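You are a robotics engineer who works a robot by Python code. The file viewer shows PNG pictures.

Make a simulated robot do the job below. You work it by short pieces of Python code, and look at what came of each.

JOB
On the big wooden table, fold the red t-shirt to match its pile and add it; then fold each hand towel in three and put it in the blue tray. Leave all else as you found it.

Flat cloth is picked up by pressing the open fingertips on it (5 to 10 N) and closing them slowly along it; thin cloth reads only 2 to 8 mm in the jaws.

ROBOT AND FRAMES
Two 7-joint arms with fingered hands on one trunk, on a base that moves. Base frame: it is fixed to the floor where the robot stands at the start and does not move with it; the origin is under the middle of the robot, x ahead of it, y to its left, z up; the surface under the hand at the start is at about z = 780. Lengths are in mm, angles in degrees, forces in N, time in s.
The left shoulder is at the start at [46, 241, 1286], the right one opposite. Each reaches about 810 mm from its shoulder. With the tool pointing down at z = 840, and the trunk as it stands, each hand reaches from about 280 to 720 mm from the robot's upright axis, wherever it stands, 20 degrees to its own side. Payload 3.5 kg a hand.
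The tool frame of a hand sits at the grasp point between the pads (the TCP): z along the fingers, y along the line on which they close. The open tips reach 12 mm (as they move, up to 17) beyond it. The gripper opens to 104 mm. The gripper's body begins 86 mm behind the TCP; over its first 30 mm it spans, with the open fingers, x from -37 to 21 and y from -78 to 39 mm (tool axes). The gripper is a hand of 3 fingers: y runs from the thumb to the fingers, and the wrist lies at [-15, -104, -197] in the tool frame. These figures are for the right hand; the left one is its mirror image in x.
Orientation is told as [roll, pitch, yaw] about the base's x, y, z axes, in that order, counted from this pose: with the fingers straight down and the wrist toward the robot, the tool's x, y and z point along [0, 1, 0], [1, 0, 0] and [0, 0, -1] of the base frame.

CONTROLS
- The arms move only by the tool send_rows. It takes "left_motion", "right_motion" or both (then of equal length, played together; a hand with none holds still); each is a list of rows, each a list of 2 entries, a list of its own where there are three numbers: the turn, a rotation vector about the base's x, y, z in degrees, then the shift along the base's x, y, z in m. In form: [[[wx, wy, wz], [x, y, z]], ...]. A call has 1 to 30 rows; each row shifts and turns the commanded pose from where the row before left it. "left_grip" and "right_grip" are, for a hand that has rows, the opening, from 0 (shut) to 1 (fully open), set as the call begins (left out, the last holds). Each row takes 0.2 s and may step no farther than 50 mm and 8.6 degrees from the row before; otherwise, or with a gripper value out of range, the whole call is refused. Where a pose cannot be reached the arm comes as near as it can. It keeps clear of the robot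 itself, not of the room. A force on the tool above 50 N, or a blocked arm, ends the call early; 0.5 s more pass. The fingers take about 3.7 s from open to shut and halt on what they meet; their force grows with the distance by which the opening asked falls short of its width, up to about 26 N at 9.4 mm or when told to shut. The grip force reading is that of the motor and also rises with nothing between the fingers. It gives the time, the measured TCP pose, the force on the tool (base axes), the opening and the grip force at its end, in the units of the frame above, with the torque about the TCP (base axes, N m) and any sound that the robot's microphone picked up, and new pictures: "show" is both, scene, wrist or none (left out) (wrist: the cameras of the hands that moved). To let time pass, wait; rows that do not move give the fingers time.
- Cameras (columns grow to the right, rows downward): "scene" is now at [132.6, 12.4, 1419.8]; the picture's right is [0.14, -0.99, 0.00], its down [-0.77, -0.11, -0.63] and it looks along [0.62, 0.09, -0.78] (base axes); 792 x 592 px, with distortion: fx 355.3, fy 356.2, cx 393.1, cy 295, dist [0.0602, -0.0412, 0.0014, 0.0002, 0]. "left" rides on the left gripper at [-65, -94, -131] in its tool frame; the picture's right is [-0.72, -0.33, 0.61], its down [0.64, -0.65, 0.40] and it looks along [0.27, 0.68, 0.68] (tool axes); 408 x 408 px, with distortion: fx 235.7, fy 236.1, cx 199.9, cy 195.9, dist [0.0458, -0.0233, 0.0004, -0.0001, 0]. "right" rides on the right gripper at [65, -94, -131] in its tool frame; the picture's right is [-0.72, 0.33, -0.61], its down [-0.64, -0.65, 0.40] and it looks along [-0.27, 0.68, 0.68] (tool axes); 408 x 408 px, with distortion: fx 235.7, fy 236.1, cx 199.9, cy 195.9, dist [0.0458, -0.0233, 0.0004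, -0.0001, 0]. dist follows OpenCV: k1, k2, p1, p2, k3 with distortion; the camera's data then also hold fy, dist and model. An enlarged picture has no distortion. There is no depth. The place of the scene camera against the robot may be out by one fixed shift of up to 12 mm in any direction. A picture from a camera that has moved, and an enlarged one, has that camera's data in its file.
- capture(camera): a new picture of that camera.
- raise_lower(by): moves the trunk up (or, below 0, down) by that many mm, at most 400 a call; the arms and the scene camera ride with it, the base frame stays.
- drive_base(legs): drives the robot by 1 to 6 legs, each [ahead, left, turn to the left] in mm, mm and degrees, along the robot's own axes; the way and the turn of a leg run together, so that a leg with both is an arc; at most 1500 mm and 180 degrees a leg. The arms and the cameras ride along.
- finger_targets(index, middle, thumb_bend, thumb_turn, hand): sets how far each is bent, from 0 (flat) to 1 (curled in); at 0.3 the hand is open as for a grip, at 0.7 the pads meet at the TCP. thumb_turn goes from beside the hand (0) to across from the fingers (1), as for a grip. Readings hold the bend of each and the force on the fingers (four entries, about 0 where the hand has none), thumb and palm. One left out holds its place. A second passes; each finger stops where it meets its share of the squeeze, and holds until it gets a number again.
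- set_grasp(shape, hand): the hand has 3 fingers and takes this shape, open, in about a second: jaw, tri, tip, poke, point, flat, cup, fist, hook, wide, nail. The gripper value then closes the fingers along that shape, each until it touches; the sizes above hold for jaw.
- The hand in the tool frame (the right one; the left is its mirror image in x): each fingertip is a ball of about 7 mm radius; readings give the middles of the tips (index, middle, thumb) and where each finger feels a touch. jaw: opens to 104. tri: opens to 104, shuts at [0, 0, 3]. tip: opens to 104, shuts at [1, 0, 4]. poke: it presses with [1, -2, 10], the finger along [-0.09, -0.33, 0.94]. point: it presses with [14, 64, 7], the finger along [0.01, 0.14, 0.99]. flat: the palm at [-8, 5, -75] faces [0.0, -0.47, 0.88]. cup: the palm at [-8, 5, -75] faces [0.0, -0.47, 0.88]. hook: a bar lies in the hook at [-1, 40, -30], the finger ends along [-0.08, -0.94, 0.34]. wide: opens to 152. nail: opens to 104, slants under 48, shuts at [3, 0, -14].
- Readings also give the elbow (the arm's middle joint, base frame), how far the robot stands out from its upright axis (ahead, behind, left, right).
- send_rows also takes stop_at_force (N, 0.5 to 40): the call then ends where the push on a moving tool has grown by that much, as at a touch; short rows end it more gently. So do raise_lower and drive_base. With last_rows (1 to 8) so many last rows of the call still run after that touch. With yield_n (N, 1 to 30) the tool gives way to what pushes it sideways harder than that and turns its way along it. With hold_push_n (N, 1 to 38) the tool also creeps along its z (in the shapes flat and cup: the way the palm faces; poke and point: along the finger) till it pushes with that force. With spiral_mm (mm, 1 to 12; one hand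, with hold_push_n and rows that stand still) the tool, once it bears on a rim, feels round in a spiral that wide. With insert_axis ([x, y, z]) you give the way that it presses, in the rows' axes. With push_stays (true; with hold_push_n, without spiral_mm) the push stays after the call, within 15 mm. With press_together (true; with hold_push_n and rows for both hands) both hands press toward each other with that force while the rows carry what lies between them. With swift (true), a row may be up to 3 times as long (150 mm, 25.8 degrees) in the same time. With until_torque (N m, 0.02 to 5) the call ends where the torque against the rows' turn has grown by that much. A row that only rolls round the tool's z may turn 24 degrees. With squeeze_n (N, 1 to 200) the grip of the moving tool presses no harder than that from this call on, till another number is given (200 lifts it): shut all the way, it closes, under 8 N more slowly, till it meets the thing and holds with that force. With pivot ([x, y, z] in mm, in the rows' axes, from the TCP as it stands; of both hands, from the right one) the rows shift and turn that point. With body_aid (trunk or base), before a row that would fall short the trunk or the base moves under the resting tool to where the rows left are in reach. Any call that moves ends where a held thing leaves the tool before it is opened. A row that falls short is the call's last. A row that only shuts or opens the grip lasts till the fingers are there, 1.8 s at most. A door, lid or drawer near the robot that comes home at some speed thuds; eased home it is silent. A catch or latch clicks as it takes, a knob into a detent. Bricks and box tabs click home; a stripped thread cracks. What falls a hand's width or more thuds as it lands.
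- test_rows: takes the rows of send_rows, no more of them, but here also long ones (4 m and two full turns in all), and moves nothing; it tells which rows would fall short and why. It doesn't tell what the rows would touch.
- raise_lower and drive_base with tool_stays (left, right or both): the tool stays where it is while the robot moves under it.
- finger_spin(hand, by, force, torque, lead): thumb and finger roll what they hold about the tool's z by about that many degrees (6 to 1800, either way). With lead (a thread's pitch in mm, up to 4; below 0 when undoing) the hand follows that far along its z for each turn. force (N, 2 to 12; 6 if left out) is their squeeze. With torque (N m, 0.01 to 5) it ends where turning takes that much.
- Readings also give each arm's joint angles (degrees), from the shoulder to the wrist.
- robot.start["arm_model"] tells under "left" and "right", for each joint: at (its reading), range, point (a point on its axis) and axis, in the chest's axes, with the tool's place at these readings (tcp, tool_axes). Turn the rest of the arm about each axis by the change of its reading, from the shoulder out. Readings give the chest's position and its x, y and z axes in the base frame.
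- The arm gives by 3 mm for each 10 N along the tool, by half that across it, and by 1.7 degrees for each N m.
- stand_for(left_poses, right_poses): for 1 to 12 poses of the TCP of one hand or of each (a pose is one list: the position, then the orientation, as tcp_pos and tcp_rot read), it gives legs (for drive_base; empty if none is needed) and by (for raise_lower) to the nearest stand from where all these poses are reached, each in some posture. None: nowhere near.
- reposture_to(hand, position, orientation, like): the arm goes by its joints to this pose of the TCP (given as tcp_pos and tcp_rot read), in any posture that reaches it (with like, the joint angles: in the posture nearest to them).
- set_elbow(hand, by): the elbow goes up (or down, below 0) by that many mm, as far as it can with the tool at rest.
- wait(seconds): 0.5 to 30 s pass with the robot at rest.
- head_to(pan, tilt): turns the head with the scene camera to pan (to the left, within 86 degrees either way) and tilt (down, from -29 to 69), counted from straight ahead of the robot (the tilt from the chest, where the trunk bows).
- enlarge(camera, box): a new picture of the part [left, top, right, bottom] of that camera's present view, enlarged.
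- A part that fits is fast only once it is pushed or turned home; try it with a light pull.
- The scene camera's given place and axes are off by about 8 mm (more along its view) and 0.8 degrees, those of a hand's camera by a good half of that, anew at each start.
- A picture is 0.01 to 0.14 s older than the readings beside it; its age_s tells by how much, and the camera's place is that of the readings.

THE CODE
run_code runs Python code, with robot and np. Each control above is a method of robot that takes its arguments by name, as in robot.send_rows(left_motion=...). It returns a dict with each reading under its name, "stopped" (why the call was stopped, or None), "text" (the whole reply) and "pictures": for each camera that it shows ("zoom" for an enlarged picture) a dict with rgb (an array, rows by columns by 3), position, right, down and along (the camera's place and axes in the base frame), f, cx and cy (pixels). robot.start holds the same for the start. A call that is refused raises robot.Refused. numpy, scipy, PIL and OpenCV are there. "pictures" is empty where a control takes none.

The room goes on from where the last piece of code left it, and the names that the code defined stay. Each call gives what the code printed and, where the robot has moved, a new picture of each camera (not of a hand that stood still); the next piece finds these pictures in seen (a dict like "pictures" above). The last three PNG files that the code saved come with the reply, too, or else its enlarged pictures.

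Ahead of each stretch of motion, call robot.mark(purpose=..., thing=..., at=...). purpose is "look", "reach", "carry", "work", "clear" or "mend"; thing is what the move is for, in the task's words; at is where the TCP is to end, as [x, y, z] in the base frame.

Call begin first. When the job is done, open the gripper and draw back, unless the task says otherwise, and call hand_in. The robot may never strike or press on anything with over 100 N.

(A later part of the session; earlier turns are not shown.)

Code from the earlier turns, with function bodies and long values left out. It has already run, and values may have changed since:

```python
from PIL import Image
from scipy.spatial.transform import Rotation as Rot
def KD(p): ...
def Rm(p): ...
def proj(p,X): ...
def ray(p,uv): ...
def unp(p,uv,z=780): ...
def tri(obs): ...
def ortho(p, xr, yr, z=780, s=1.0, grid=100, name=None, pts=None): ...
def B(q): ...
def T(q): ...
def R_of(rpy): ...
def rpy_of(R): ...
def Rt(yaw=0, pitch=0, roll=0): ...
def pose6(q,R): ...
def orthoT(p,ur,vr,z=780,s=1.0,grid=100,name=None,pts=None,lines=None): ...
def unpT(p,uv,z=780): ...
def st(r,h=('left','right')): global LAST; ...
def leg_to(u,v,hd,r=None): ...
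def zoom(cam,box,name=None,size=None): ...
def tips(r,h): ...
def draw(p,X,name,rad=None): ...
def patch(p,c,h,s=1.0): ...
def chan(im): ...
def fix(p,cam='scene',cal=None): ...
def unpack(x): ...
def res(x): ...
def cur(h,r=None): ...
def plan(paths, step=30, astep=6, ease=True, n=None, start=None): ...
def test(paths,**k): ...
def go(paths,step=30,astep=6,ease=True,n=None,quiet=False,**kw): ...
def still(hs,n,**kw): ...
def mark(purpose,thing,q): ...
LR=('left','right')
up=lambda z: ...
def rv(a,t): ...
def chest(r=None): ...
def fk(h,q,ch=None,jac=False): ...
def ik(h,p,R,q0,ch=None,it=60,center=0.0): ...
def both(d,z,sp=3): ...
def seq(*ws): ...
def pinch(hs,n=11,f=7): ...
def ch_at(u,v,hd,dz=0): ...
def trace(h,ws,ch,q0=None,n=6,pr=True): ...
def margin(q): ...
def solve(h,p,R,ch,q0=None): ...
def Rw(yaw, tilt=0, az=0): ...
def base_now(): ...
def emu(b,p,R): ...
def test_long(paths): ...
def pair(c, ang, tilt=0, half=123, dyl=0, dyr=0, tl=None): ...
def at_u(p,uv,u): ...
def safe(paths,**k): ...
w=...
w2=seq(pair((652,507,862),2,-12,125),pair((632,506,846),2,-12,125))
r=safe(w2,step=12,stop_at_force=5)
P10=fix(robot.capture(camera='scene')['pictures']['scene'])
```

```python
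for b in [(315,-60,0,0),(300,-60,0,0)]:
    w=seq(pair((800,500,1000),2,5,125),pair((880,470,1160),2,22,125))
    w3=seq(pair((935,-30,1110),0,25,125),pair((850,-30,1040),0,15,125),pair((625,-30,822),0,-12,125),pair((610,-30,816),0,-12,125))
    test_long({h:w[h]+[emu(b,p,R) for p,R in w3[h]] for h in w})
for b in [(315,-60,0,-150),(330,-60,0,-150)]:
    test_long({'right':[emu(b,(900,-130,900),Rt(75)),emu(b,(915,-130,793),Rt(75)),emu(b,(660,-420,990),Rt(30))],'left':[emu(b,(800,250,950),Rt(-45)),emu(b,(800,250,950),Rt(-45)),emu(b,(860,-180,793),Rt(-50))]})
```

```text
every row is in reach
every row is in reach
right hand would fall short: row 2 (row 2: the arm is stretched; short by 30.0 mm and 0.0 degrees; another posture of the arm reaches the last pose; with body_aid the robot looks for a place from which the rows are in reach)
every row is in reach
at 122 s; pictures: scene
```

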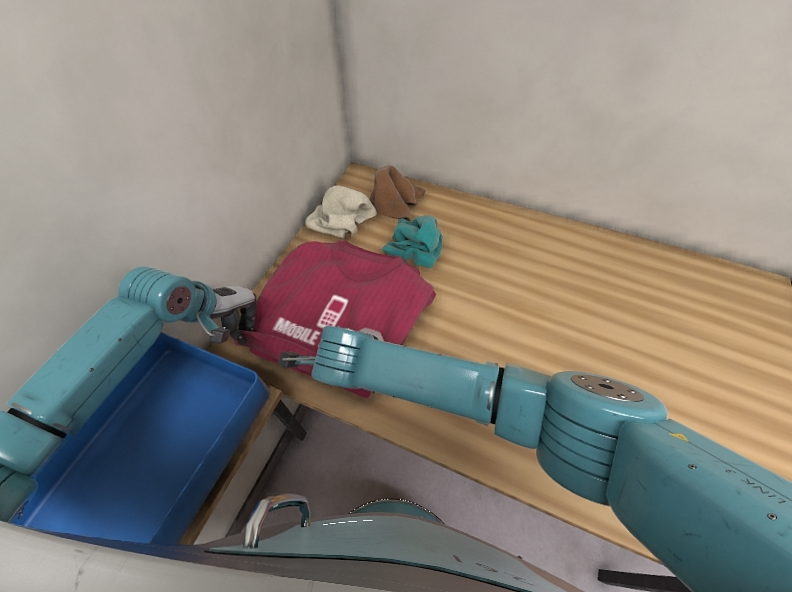

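```python
mark('mend','red t-shirt',pair((610,-30,816),0)['left'][0])
w=seq(pair((690,510,910),2,-6,125),pair((800,505,1040),2,10,125),pair((860,470,1150),6,20,125),pair((860,370,1165),15,22,125))
r=safe(w,step=28)
r=st(robot.drive_base(legs=[leg_to(320,-60,0)]))
w3=seq(pair((935,-30,1110),0,25,125),pair((850,-30,1040),0,15,125),pair((640,-30,835),0,-10,125),pair((608,-30,812),0,-12,125))
r=safe(w3,step=26)
Pm=fix(robot.capture(camera='scene')['pictures']['scene'])
orthoT(Pm,(500,1100),(-350,750),z=795,s=1.2,grid=50,name='o1.png');
```

```text
t 127.1 stopped None base [254.6, 260.0, 28.2] T [308. 194.] chest [266.2, 264.6, 1348.7]
  left T [ 827.6  490.5 1164.7] rpyT [ -0.4 -21.7  15. ] F [ 0.3 -0.1 -0.9] w 0.0 gf 26.4 ff [0.0, 0.0, 0.0, 0.0, 0.0, 0.0] 
     q [40.3, 13.2, -25.0, 108.9, 2.5, -84.5, 28.1] elb [ 460.  541. 1130.]
  right T [ 892.6  248.2 1164.8] rpyT [  0.2 -21.7  14.7] F [-0.   0.7 -0.6] w 0.0 gf 26.0 ff [0.1, 0.1, 0.1, 0.0, 0.0, 0.0] 
     q [77.2, 30.1, -78.4, 104.7, 22.1, -78.8, 74.9] elb [ 691.  -86. 1282.]
t 130.0 stopped None base [322.4, 16.5, 13.3] T [318. -58.] chest [337.4, 17.7, 1348.7]
  left T [ 898.4   94.4 1164.9] rpyT [ -0.  -22.1   0.1] F [-0.3 -0.1 -0.8] w 0.0 gf 26.0 ff [0.1, 0.1, 0.0, 0.1, 0.0, 0.0] 
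     q [40.1, 13.2, -25.2, 109.1, 2.1, -84.3, 28.1] elb [ 554.  237. 1129.]
  right T [ 899.2 -156.1 1165.4] rpyT [  0.2 -22.2   0. ] F [-0.1  0.3 -0.6] w 0.0 gf 26.5 ff [0.0, 0.1, 0.0, 0.0, 0.1, 0.0] 
     q [77.2, 30.1, -78.5, 104.9, 21.5, -78.8, 75.1] elb [ 619. -428. 1281.]
t 136.4 stopped None base [322.4, 16.3, 13.3] T [318. -58.] chest [337.5, 17.6, 1348.0]
  left T [608.1  94.8 812.2] rpyT [-0.  12.  -0.2] F [ 0.6 -0.   1.1] w 0.0 gf 26.3 ff [0.1, 0.0, 0.1, 0.0, 0.0, 0.0] 
     q [-8.9, 20.4, -32.5, 109.8, -4.9, -69.0, 39.2] elb [ 320.  271. 1060.]
  right T [ 608.4 -153.9  811.7] rpyT [ 0.1 12.1  0.1] F [ 0.1  0.1 -0.1] w 0.0 gf 25.9 ff [0.1, 0.0, 0.1, 0.0, 0.0, 0.0] 
     q [39.8, 30.4, -97.4, 105.3, 9.0, -73.8, 93.9] elb [ 516. -429. 1127.]
at 137 s; pictures: scene, right, left, o1.png
```

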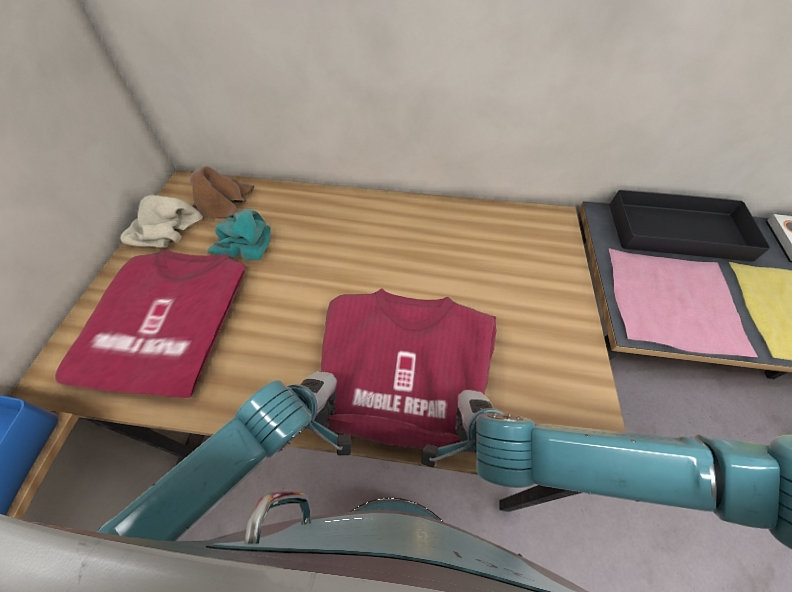

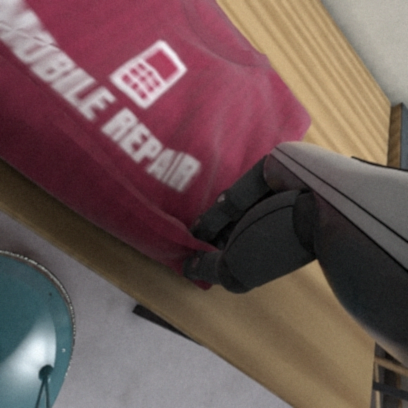

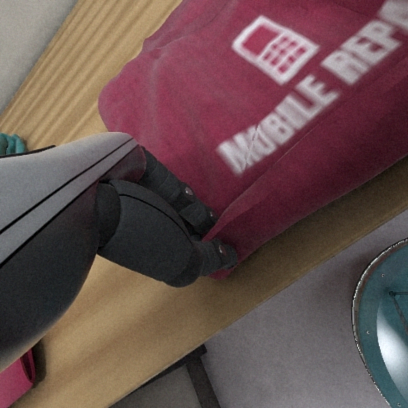

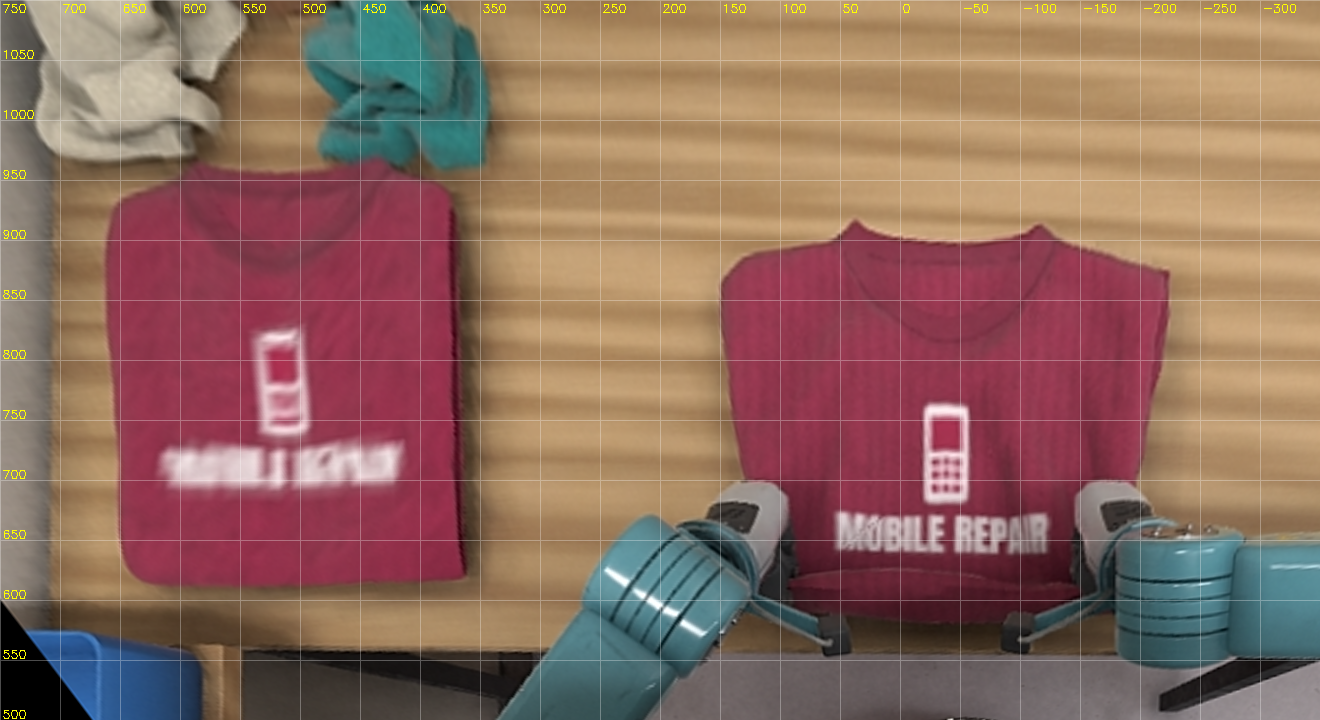

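```python
zoom('scene',[420,270,520,350],'z1.png')
r=still(LR,4,left_grip=0.3,right_grip=0.3)
pl,pr=cur('left')[0],cur('right')[0]
NP=np.array([886,-110,797.]); Rn=Rt(82,-0.7)
mark('mend','red t-shirt',NP)
r=safe({'left':[(pl+[10,0,70],None),([760,170,1030],Rt(-30))],'right':[(pr+[10,0,70],None),(NP+up(205),Rn)]},step=38,astep=7.5,left_grip=0.55,right_grip=0.42)
r=st(robot.raise_lower(by=-150)); print(r['stands out'],r['chest axes'])
Pm=fix(robot.capture(camera='scene')['pictures']['scene'])
a=orthoT(Pm,(550,1000),(-300,250),z=788,s=1.3,grid=50)
b=orthoT(fix(robot.capture(camera='right')['pictures']['right'],'right'),(550,1000),(-300,250),z=788,s=1.3,grid=50)
Image.fromarray(np.hstack([a,b])).save('o1.png')
```

```text
t 142.8 stopped None base [322.4, 16.4, 13.3] T [318. -58.] chest [337.4, 17.6, 1348.0]
  left T [608.   94.9 812.2] rpyT [-0.1 12.  -0.2] F [0.4 0.1 0.8] w 31.0 gf 0.1 ff [0.0, 0.0, 0.0, 0.0, 0.1, 0.0] 
     q [-8.9, 20.4, -32.5, 109.7, -4.9, -69.1, 39.2] elb [ 320.  271. 1060.]
  right T [ 608.3 -154.   811.8] rpyT [ 0.1 12.2  0.1] F [-0.4  0.4 -0.7] w 26.0 gf 1.9 ff [0.0, 0.1, 0.0, 0.1, 0.0, 0.1] 
     q [39.8, 30.4, -97.4, 105.3, 9.1, -73.8, 93.9] elb [ 516. -429. 1127.]
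t 146.9 stopped None base [322.4, 16.3, 13.3] T [318. -58.] chest [337.3, 17.5, 1348.8]
  left T [ 760.3  170.7 1030.4] rpyT [  0.    0.  -29.5] F [-0.4  0.2 -0.2] w 56.1 gf 0.1 ff [0.1, 0.0, 0.1, 0.1, 0.1, 0.1] 
     q [18.3, 36.1, -15.2, 117.6, 43.1, -80.5, 1.6] elb [ 447.  352. 1117.]
  right T [ 885.7 -109.5 1002.1] rpyT [ 0.2 -1.  82.2] F [-0.6  0.5 -0.2] w 41.9 gf 0.1 ff [0.0, 0.0, 0.1, 0.0, 0.0, 0.0] 
     q [73.8, 11.8, -81.9, 42.6, 108.8, -58.6, -64.0] elb [ 639. -335. 1256.]
t 149.3 stopped None base [322.3, 16.3, 13.3] T [317. -58.] chest [368.8, 25.0, 1199.1]
  left T [759.5 170.6 881. ] rpyT [  0.1   0.  -29.9] F [0. 0. 0.] w 56.1 gf 0.1 ff [0.0, 0.0, 0.0, 0.0, 0.1, 0.0] 
     q [21.0, 46.7, -20.2, 125.0, 45.9, -74.7, 10.7] elb [461. 393. 994.]
  right T [ 886.1 -110.4  853.2] rpyT [ 0.  -0.9 82. ] F [ 0.1 -0.1  0.2] w 41.9 gf 0.2 ff [0.0, 0.1, 0.1, 0.1, 0.0, 0.1] 
     q [61.6, 12.7, -47.1, 60.8, 73.1, -73.0, -53.5] elb [ 638. -347. 1036.]
[620.0, 240.0, 530.0, 360.0] [[0.9647, 0.2275, -0.1325], [-0.2295, 0.9733, 0.0], [0.129, 0.0304, 0.9912]]
at 149 s; pictures: scene, right, left, z1.png, o1.png
```

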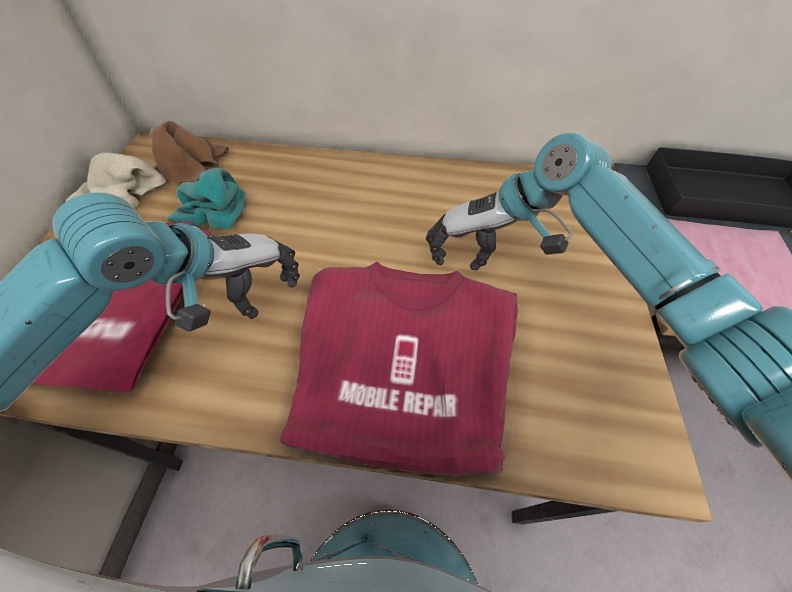

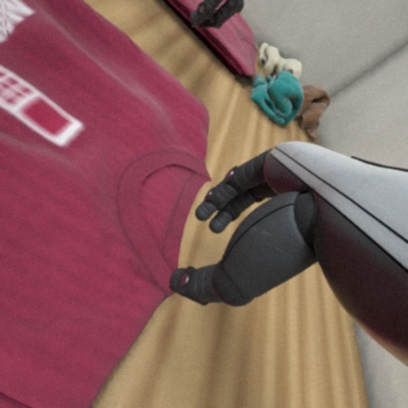

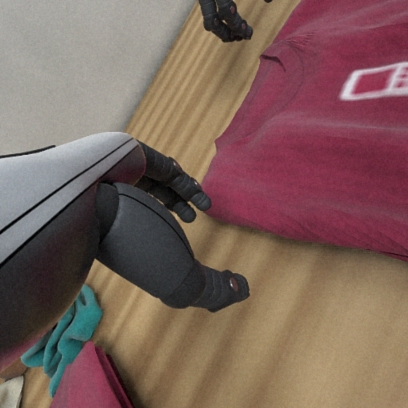

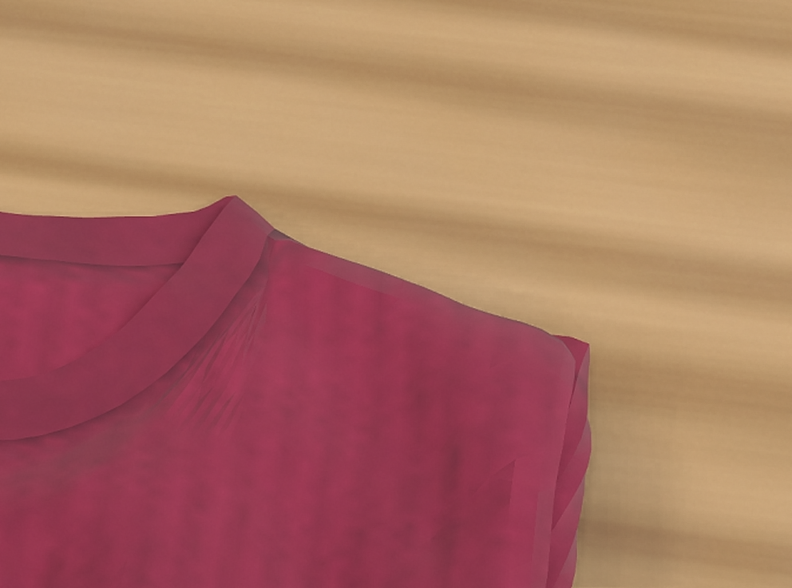

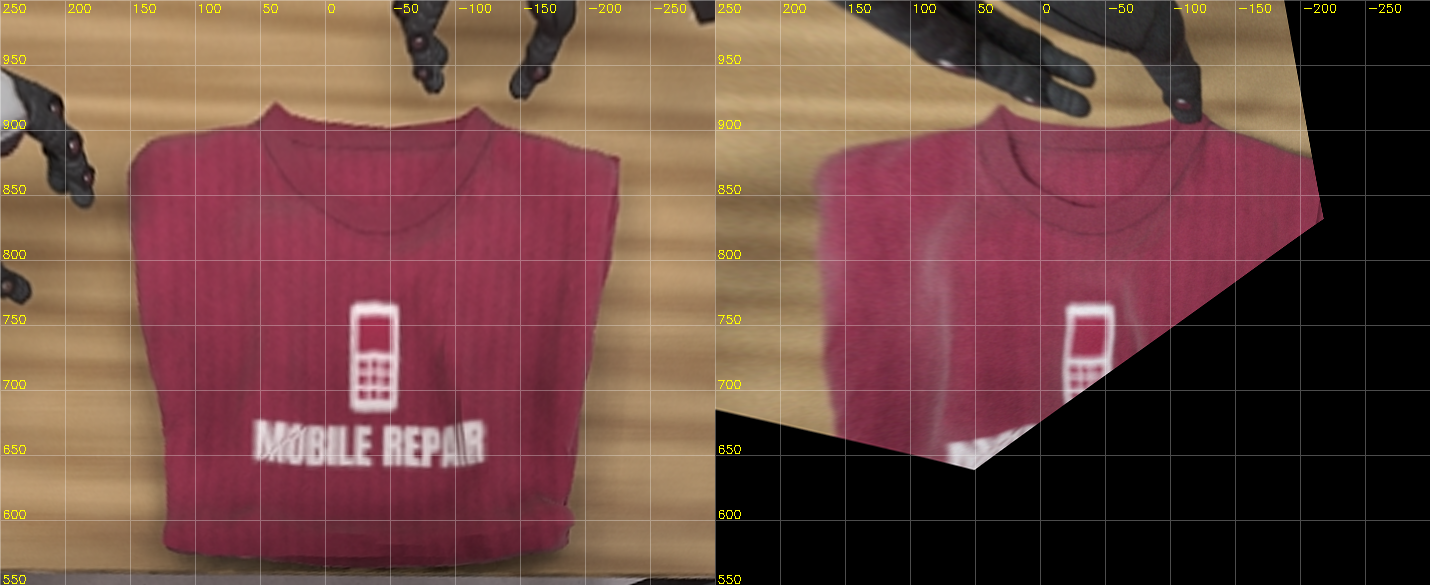

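```python
NP=np.array([894,-113,801.])
r=safe({'right':[(NP,Rn)]},step=22)
r=pinch(['right'],n=8,f=5); print(r['right_fingertips'])
r=safe({'right':[(NP+[-30,-5,60],None)]},step=16)
zoom('scene',[380,200,600,360],'z1.png');
```

```text
t 150.6 stopped None base [322.4, 16.4, 13.3] T [318. -58.] chest [369.3, 25.2, 1199.0]
  right T [ 893.8 -111.8  799.4] rpyT [ 0.1 -1.  82.1] F [-0.5  0.3  0.1] w 41.9 gf 0.1 ff [0.0, 0.0, 0.1, 0.0, 0.0, 0.0] 
     q [60.4, 8.5, -46.8, 47.9, 73.5, -67.9, -63.7] elb [ 636. -325. 1030.]
t 151.8 stopped None base [322.4, 16.3, 13.3] T [318. -58.] chest [368.9, 25.1, 1199.1]
  right T [ 893.8 -112.1  793.7] rpyT [-0.  -0.9 82.1] F [-0.4  0.3  3. ] w 42.5 gf 0.0 ff [0.0, 0.0, 0.0, 0.0, 0.0, 0.2] 
     q [60.3, 8.0, -46.7, 46.4, 73.5, -67.3, -64.9] elb [ 637. -322. 1029.]
t 156.0 stopped None base [322.4, 16.4, 13.3] T [318. -58.] chest [368.9, 25.0, 1199.0]
  right T [ 894.4 -112.2  793. ] rpyT [-0.1 -0.9 82.1] F [-0.8 -0.   6.4] w 0.0 gf 26.6 ff [0.0, 0.1, 0.0, 0.0, 0.0, 0.0] 
     q [60.4, 7.8, -46.7, 45.9, 73.4, -67.2, -65.2] elb [ 637. -321. 1029.]
[[5.8, 3.6, 3.7], [-11.9, -2.3, 3.4], [0.8, -5.4, 3.3]]
t 157.5 stopped None base [322.4, 16.4, 13.3] T [318. -58.] chest [369.3, 25.1, 1199.0]
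  right T [ 864.  -118.3  858.6] rpyT [-0.1 -0.8 82. ] F [-0.3  0.8 -0.3] w 0.0 gf 26.0 ff [0.1, 0.0, 0.1, 0.0, 0.1, 0.1] 
     q [57.9, 16.7, -46.0, 71.3, 71.6, -74.7, -48.5] elb [ 624. -368. 1023.]
at 158 s; pictures: scene, right, z1.png
```

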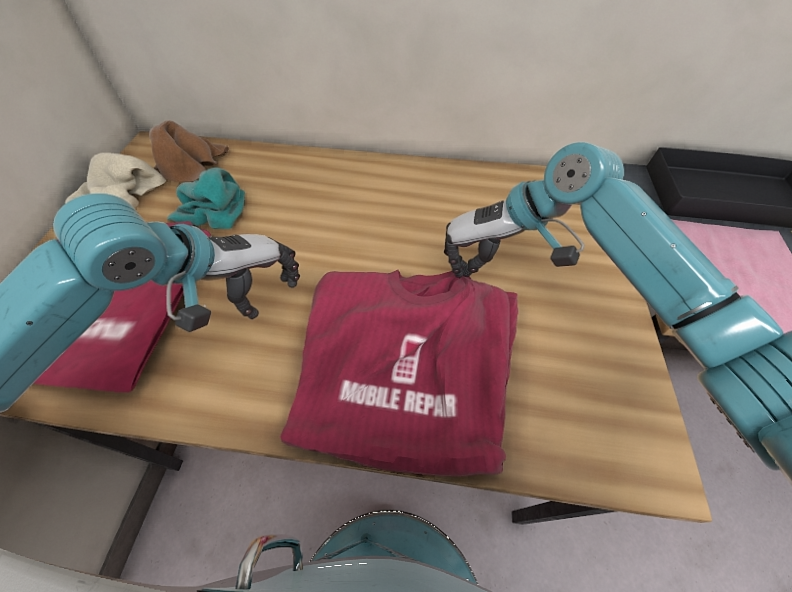

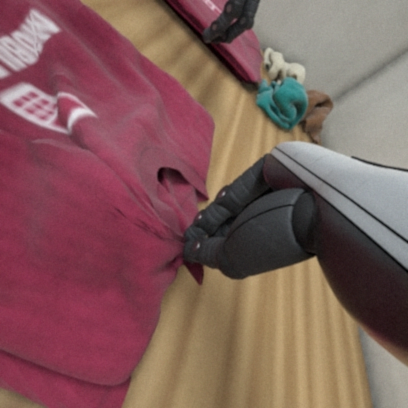

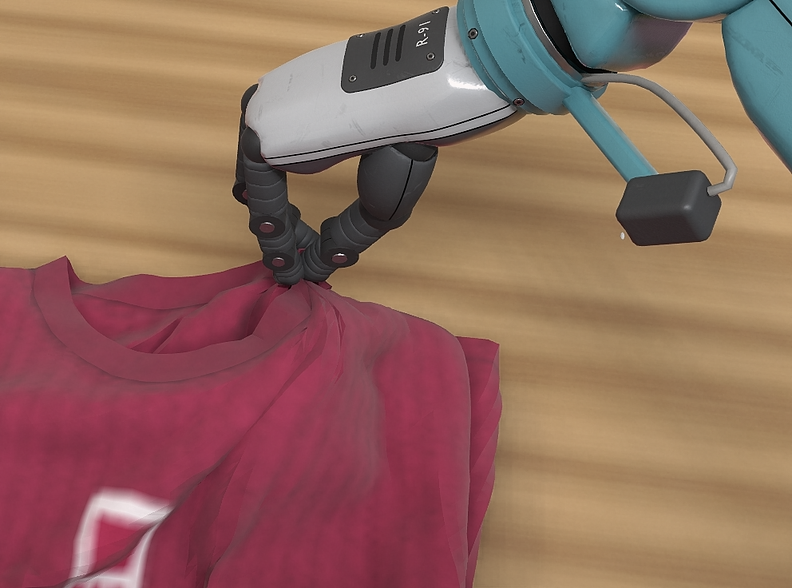

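```python
r=safe({'right':[([770,-170,990],Rt(65)),([680,-310,1060],Rt(45))]},step=28)
Pm=fix(robot.capture(camera='scene')['pictures']['scene'])
orthoT(Pm,(500,1000),(-400,250),z=788,s=1.5,grid=50,name='o1.png');
zoom('scene',[280,230,680,530],'z1.png');
```

```text
t 161.5 stopped None base [322.4, 16.4, 13.3] T [318. -58.] chest [369.4, 25.2, 1199.0]
  right T [ 679.6 -310.  1060.4] rpyT [ 0.   0.4 45.1] F [-0.3  0.7 -1.1] w 0.0 gf 25.9 ff [0.1, 0.1, 0.0, 0.0, 0.0, 0.1] 
     q [37.7, 65.6, -4.7, 139.0, 88.5, -87.9, 11.1] elb [ 474. -574. 1101.]
at 163 s; pictures: scene, right, o1.png, z1.png
```

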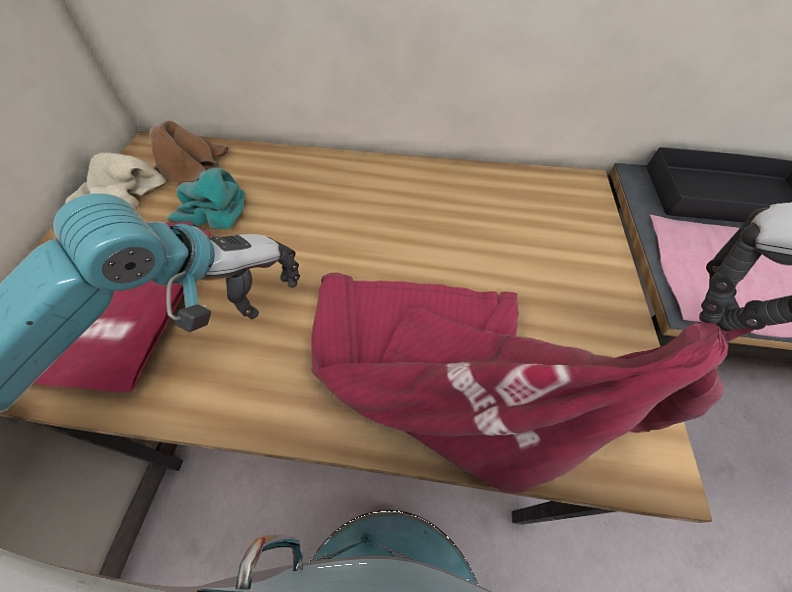

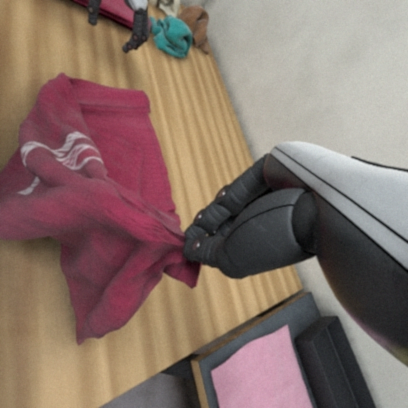

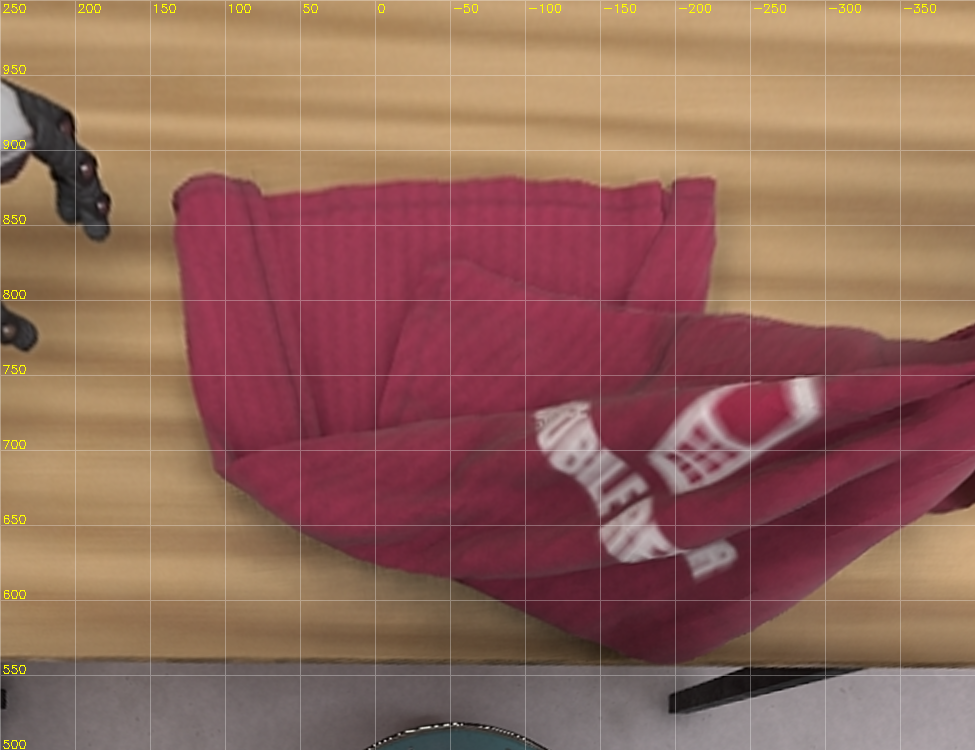

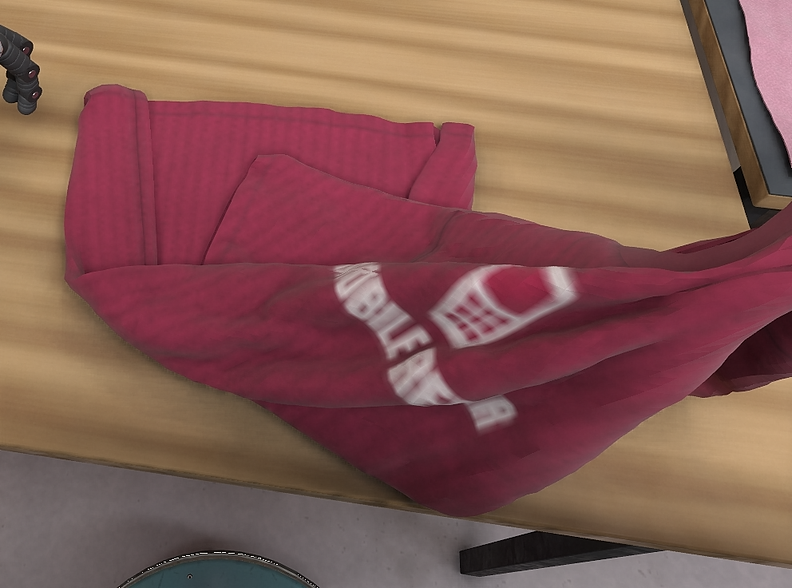

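```python
HP=np.array([858,-128,799.]); Rn=Rt(-80,-0.7)
mark('mend','red t-shirt',HP)
r=safe({'left':[([860,20,880],Rt(-60)),(HP+up(30),Rn),(HP,None)]},step=32,left_grip=0.55)
r=pinch(['left'],n=10,f=7); print(r['left_fingertips'])
w={'left':[([880,-60,920],Rt(-65)),([930,120,1130],Rw(-25,15)),([1000,262,1275],Rw(0,35))],
   'right':[([740,-340,1110],Rt(35)),([880,-372,1200],Rw(15,20)),([1000,-372,1275],Rw(0,35))]}
test_long(w)
r=safe({'left':[([862,-118,850],Rt(-78))]},step=16)
```

```text
t 165.8 stopped None base [322.4, 16.3, 13.3] T [318. -58.] chest [369.4, 25.2, 1199.0]
  left T [ 858.  -128.5  798.8] rpyT [  0.1  -0.8 -79.8] F [ 0.  -0.3  1. ] w 56.1 gf 0.2 ff [0.0, 0.0, 0.0, 0.0, 0.1, 0.1] 
     q [59.7, -1.4, -55.7, 51.3, 66.2, -59.8, -46.0] elb [ 632.  150. 1024.]
t 166.9 stopped None base [322.4, 16.4, 13.3] T [318. -58.] chest [368.6, 25.1, 1199.2]
  left T [ 858.2 -129.2  794.3] rpyT [  0.2  -0.8 -79.8] F [-0.6  1.2  7.4] w 58.3 gf 0.0 ff [0.0, 0.0, 0.0, 0.0, 0.0, 0.0] 
     q [59.6, -2.0, -55.5, 49.8, 66.2, -59.2, -47.0] elb [ 631.  146. 1024.]
t 171.6 stopped None base [322.4, 16.4, 13.3] T [318. -58.] chest [368.8, 25.2, 1199.1]
  left T [ 858.3 -129.2  793.4] rpyT [  0.2  -0.8 -79.8] F [-0.  2.  7.] w 0.0 gf 26.4 ff [0.0, 0.0, 0.0, 0.0, 0.0, 0.0] 
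     q [59.5, -2.0, -55.5, 49.7, 66.2, -59.1, -47.2] elb [ 631.  146. 1024.]
[[-6.3, -4.2, 2.8], [11.0, -4.4, 2.2], [-0.5, -19.4, 1.9]]
every row is in reach
t 173.0 stopped None base [322.4, 16.4, 13.3] T [318. -58.] chest [369.3, 25.2, 1199.1]
  left T [ 861.8 -117.   846.5] rpyT [ -0.2   0.1 -78.2] F [ 0.   0.2 -0.1] w 0.0 gf 26.2 ff [0.0, 0.1, 0.1, 0.0, 0.0, 0.0] 
     q [62.2, 2.1, -54.6, 60.2, 64.7, -66.1, -37.8] elb [ 641.  167. 1035.]
at 173 s; pictures: scene, left
```

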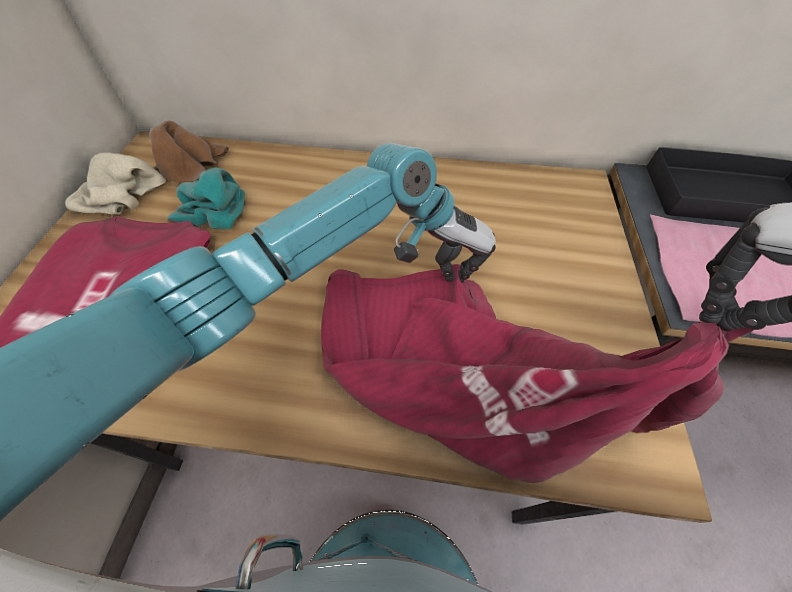

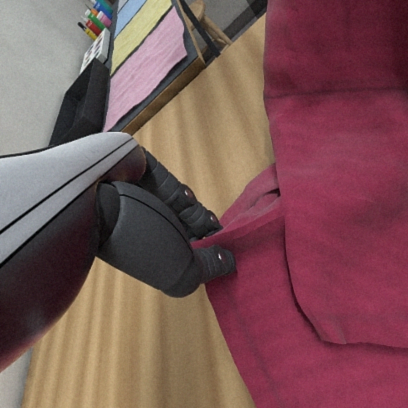

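```python
w={'left':[([880,-50,940],Rt(-62)),([940,120,1140],Rw(-25,15)),([1040,250,1280],Rw(0,40))],
   'right':[([740,-340,1120],Rt(35)),([890,-372,1210],Rw(15,20)),([1040,-372,1280],Rw(0,40))]}
mark('mend','red t-shirt',w['left'][-1][0])
r=safe(w,step=30)
```

```text
t 178.5 stopped None base [322.4, 16.3, 13.3] T [318. -58.] chest [369.5, 25.2, 1198.9]
  left T [1039.8  249.6 1280.2] rpyT [  0.1 -39.9  -0. ] F [-0.8 -1.2 -1.3] w 0.0 gf 26.0 ff [0.0, 0.0, 0.0, 0.0, 0.1, 0.0] 
     q [85.3, 32.0, -28.5, 78.5, 31.0, -66.1, 18.5] elb [ 648.  328. 1165.]
  right T [1040.2 -371.4 1279.9] rpyT [  0.2 -40.1  -0.2] F [-0.9  0.5 -0.6] w 0.0 gf 26.1 ff [0.1, 0.0, 0.0, 0.0, 0.1, 0.1] 
     q [85.4, 32.5, -29.2, 78.5, 31.4, -65.4, 19.2] elb [ 646. -452. 1165.]
at 179 s; pictures: scene, right, left
```

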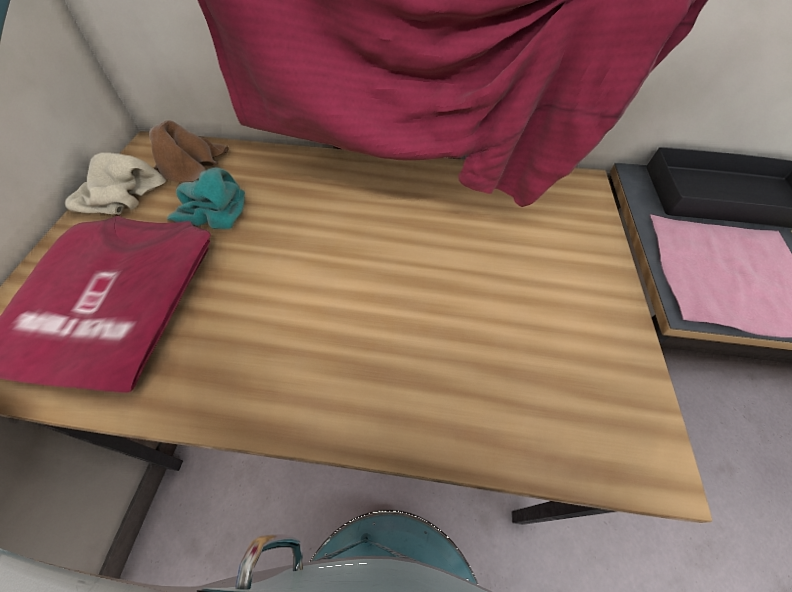

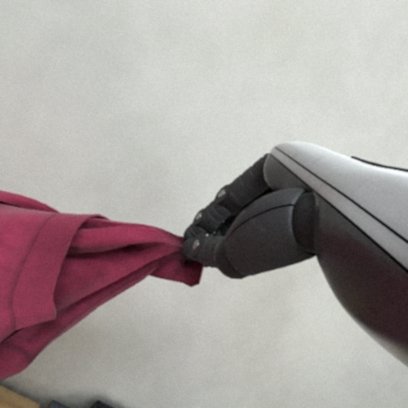

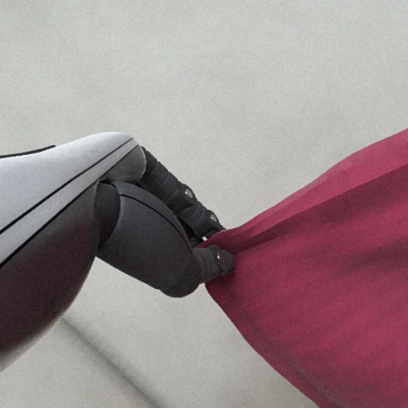

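```python
r=safe({'left':[([1055,262,1272],None)],'right':[([1055,-385,1272],None)]},step=8)
zoom('scene',[180,0,720,260],'z1.png');
```

```text
t 182.5 stopped None base [322.4, 16.4, 13.3] T [318. -58.] chest [369.4, 25.2, 1198.9]
  left T [1055.5  262.1 1271.4] rpyT [  0.1 -39.9  -0. ] F [-0.9 -1.5 -0.8] w 0.0 gf 25.8 ff [0.1, 0.0, 0.0, 0.1, 0.1, 0.0] 
     q [85.7, 31.5, -28.5, 73.3, 32.0, -62.2, 15.7] elb [ 649.  325. 1166.]
  right T [1055.2 -385.3 1272.2] rpyT [  0.2 -40.2  -0.3] F [-0.3  1.7 -0.9] w 0.0 gf 25.8 ff [0.0, 0.0, 0.0, 0.1, 0.0, 0.0] 
     q [85.8, 32.1, -29.1, 73.3, 32.5, -61.6, 16.2] elb [ 647. -450. 1167.]
at 183 s; pictures: scene, right, left, z1.png
```

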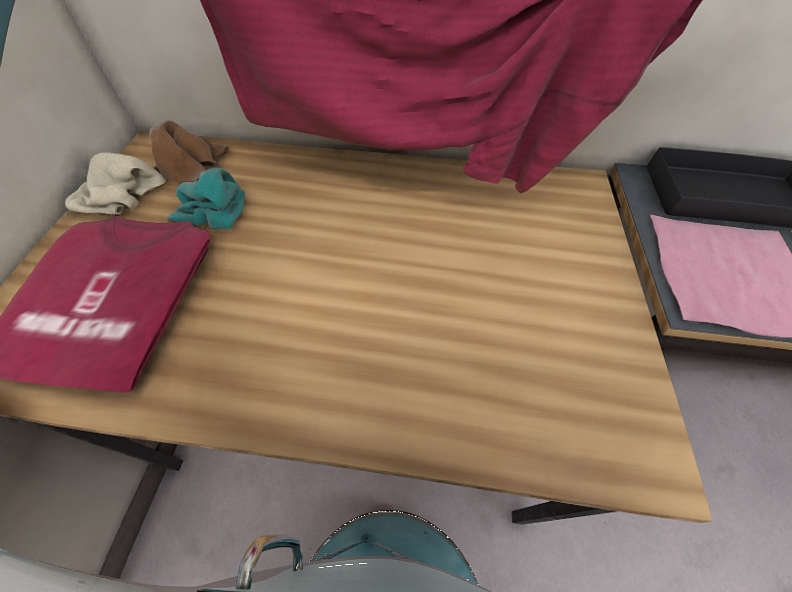

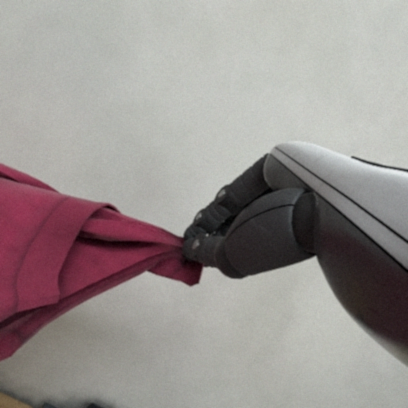

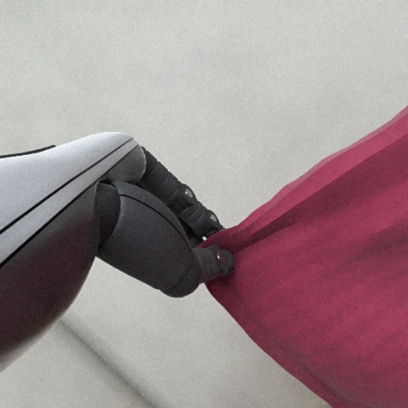

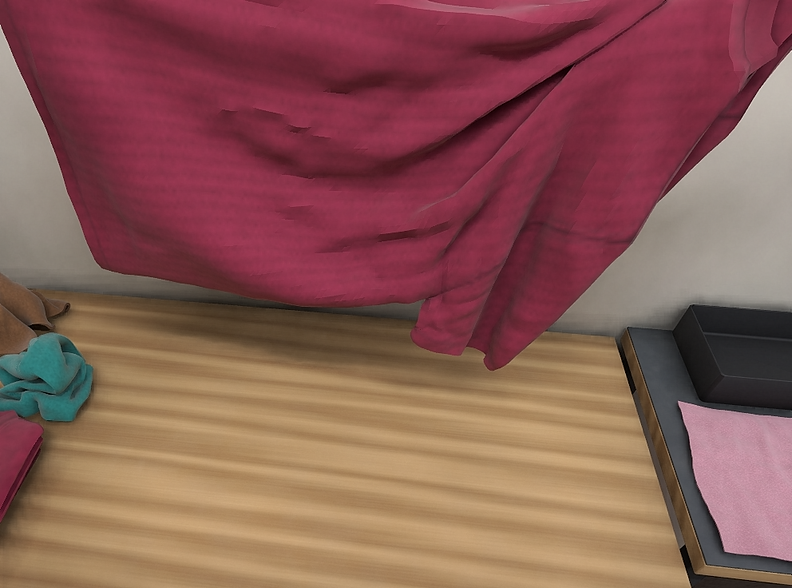

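```python
def line(u,z,tilt,vl=262,vr=-385,yaw=0): return {'left':([u,vl,z],Rw(yaw,tilt)),'right':([u,vr,z],Rw(yaw,tilt))}
w=seq(line(1105,1255,45),line(1070,1205,40),line(860,1010,18),line(650,830,0),line(600,806,-8))
mark('mend','red t-shirt',w['left'][-1][0])
r=safe(w,step=30)
Pm=fix(robot.capture(camera='scene')['pictures']['scene'])
orthoT(Pm,(500,1200),(-500,400),z=785,s=1.3,grid=50,name='o1.png');
```

```text
t 189.9 stopped None base [322.4, 16.4, 13.3] T [318. -58.] chest [368.7, 25.0, 1200.1]
  left T [599.1 261.3 806.4] rpyT [0.  7.8 0.2] F [ 0.5 -0.7 -0.2] w 0.0 gf 25.8 ff [0.0, 0.0, 0.0, 0.0, 0.0, 0.0] 
     q [-35.9, 76.3, -3.3, 141.3, 16.2, -56.7, 67.1] elb [ 355.  473. 1125.]
  right T [ 599.9 -385.6  806.4] rpyT [0.1 8.  0.2] F [0.2 2.  0.9] w 0.0 gf 26.5 ff [0.0, 0.1, 0.0, 0.0, 0.0, 0.0] 
     q [-37.5, 78.1, -2.0, 140.8, 16.7, -55.0, 68.0] elb [ 360. -596. 1133.]
at 190 s; pictures: scene, right, left, o1.png
```

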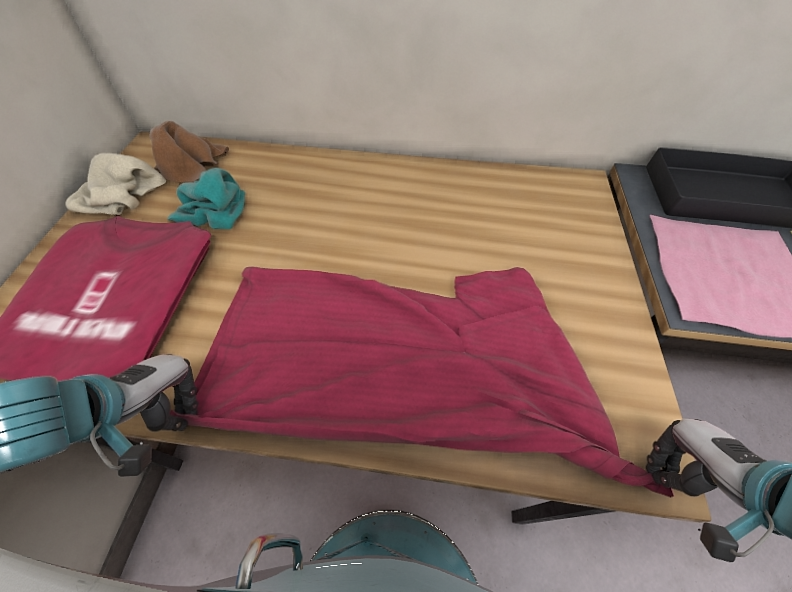

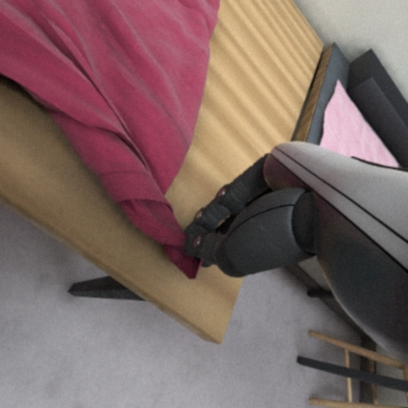

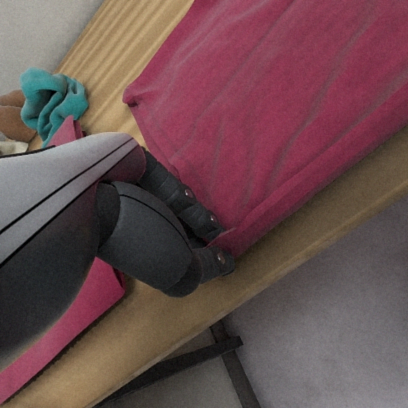

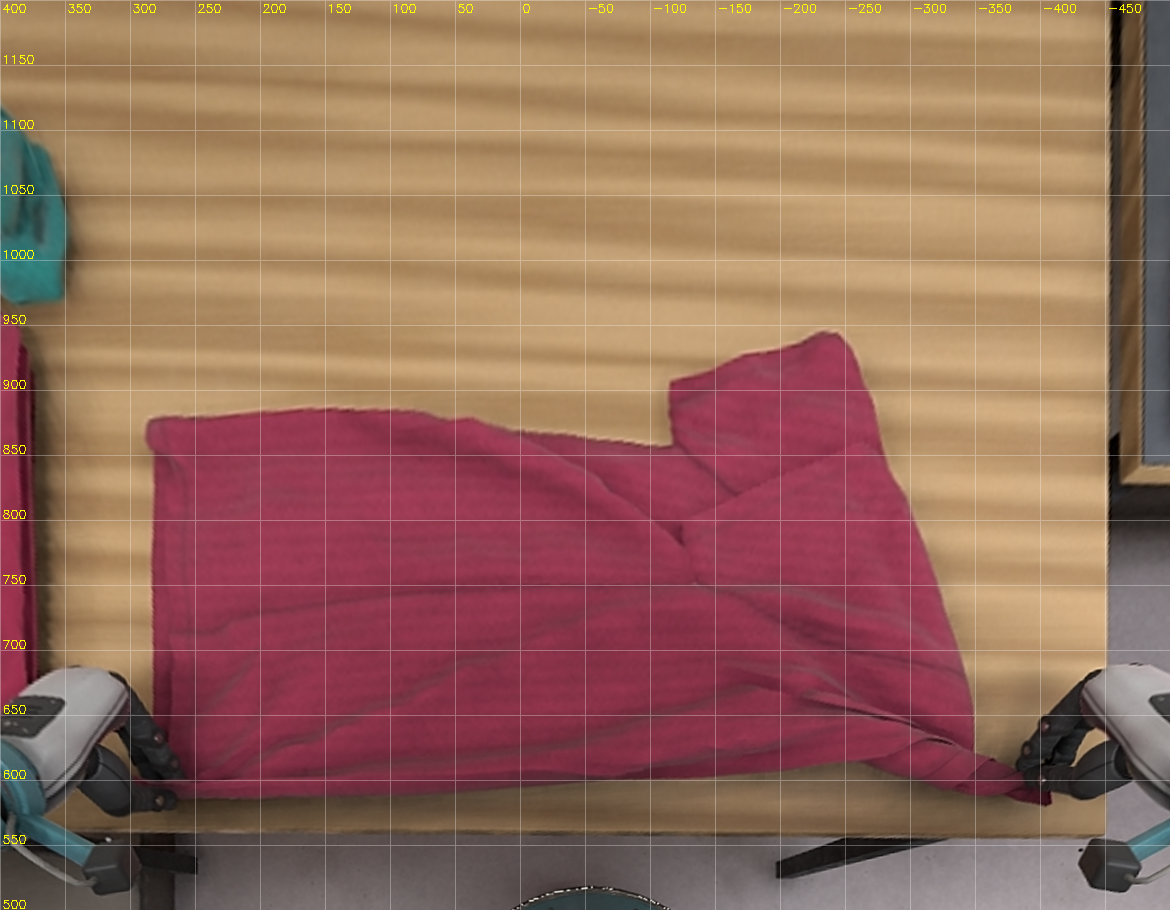

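```python
Za_=fix(zoom('scene',[400,250,700,500],'z1.png'))
Zb_=fix(zoom('scene',[170,240,440,450],'z2.png'))
im=orthoT(Za_,(540,1000),(-450,50),z=787,s=2.2,grid=50).astype(np.float32)
g=im[...,0]; g=np.clip((g-90)*2.6,0,255).astype(np.uint8); Image.fromarray(g).save('o1.png')
```

```text
at 190 s; pictures: z1.png, z2.png, o1.png
```

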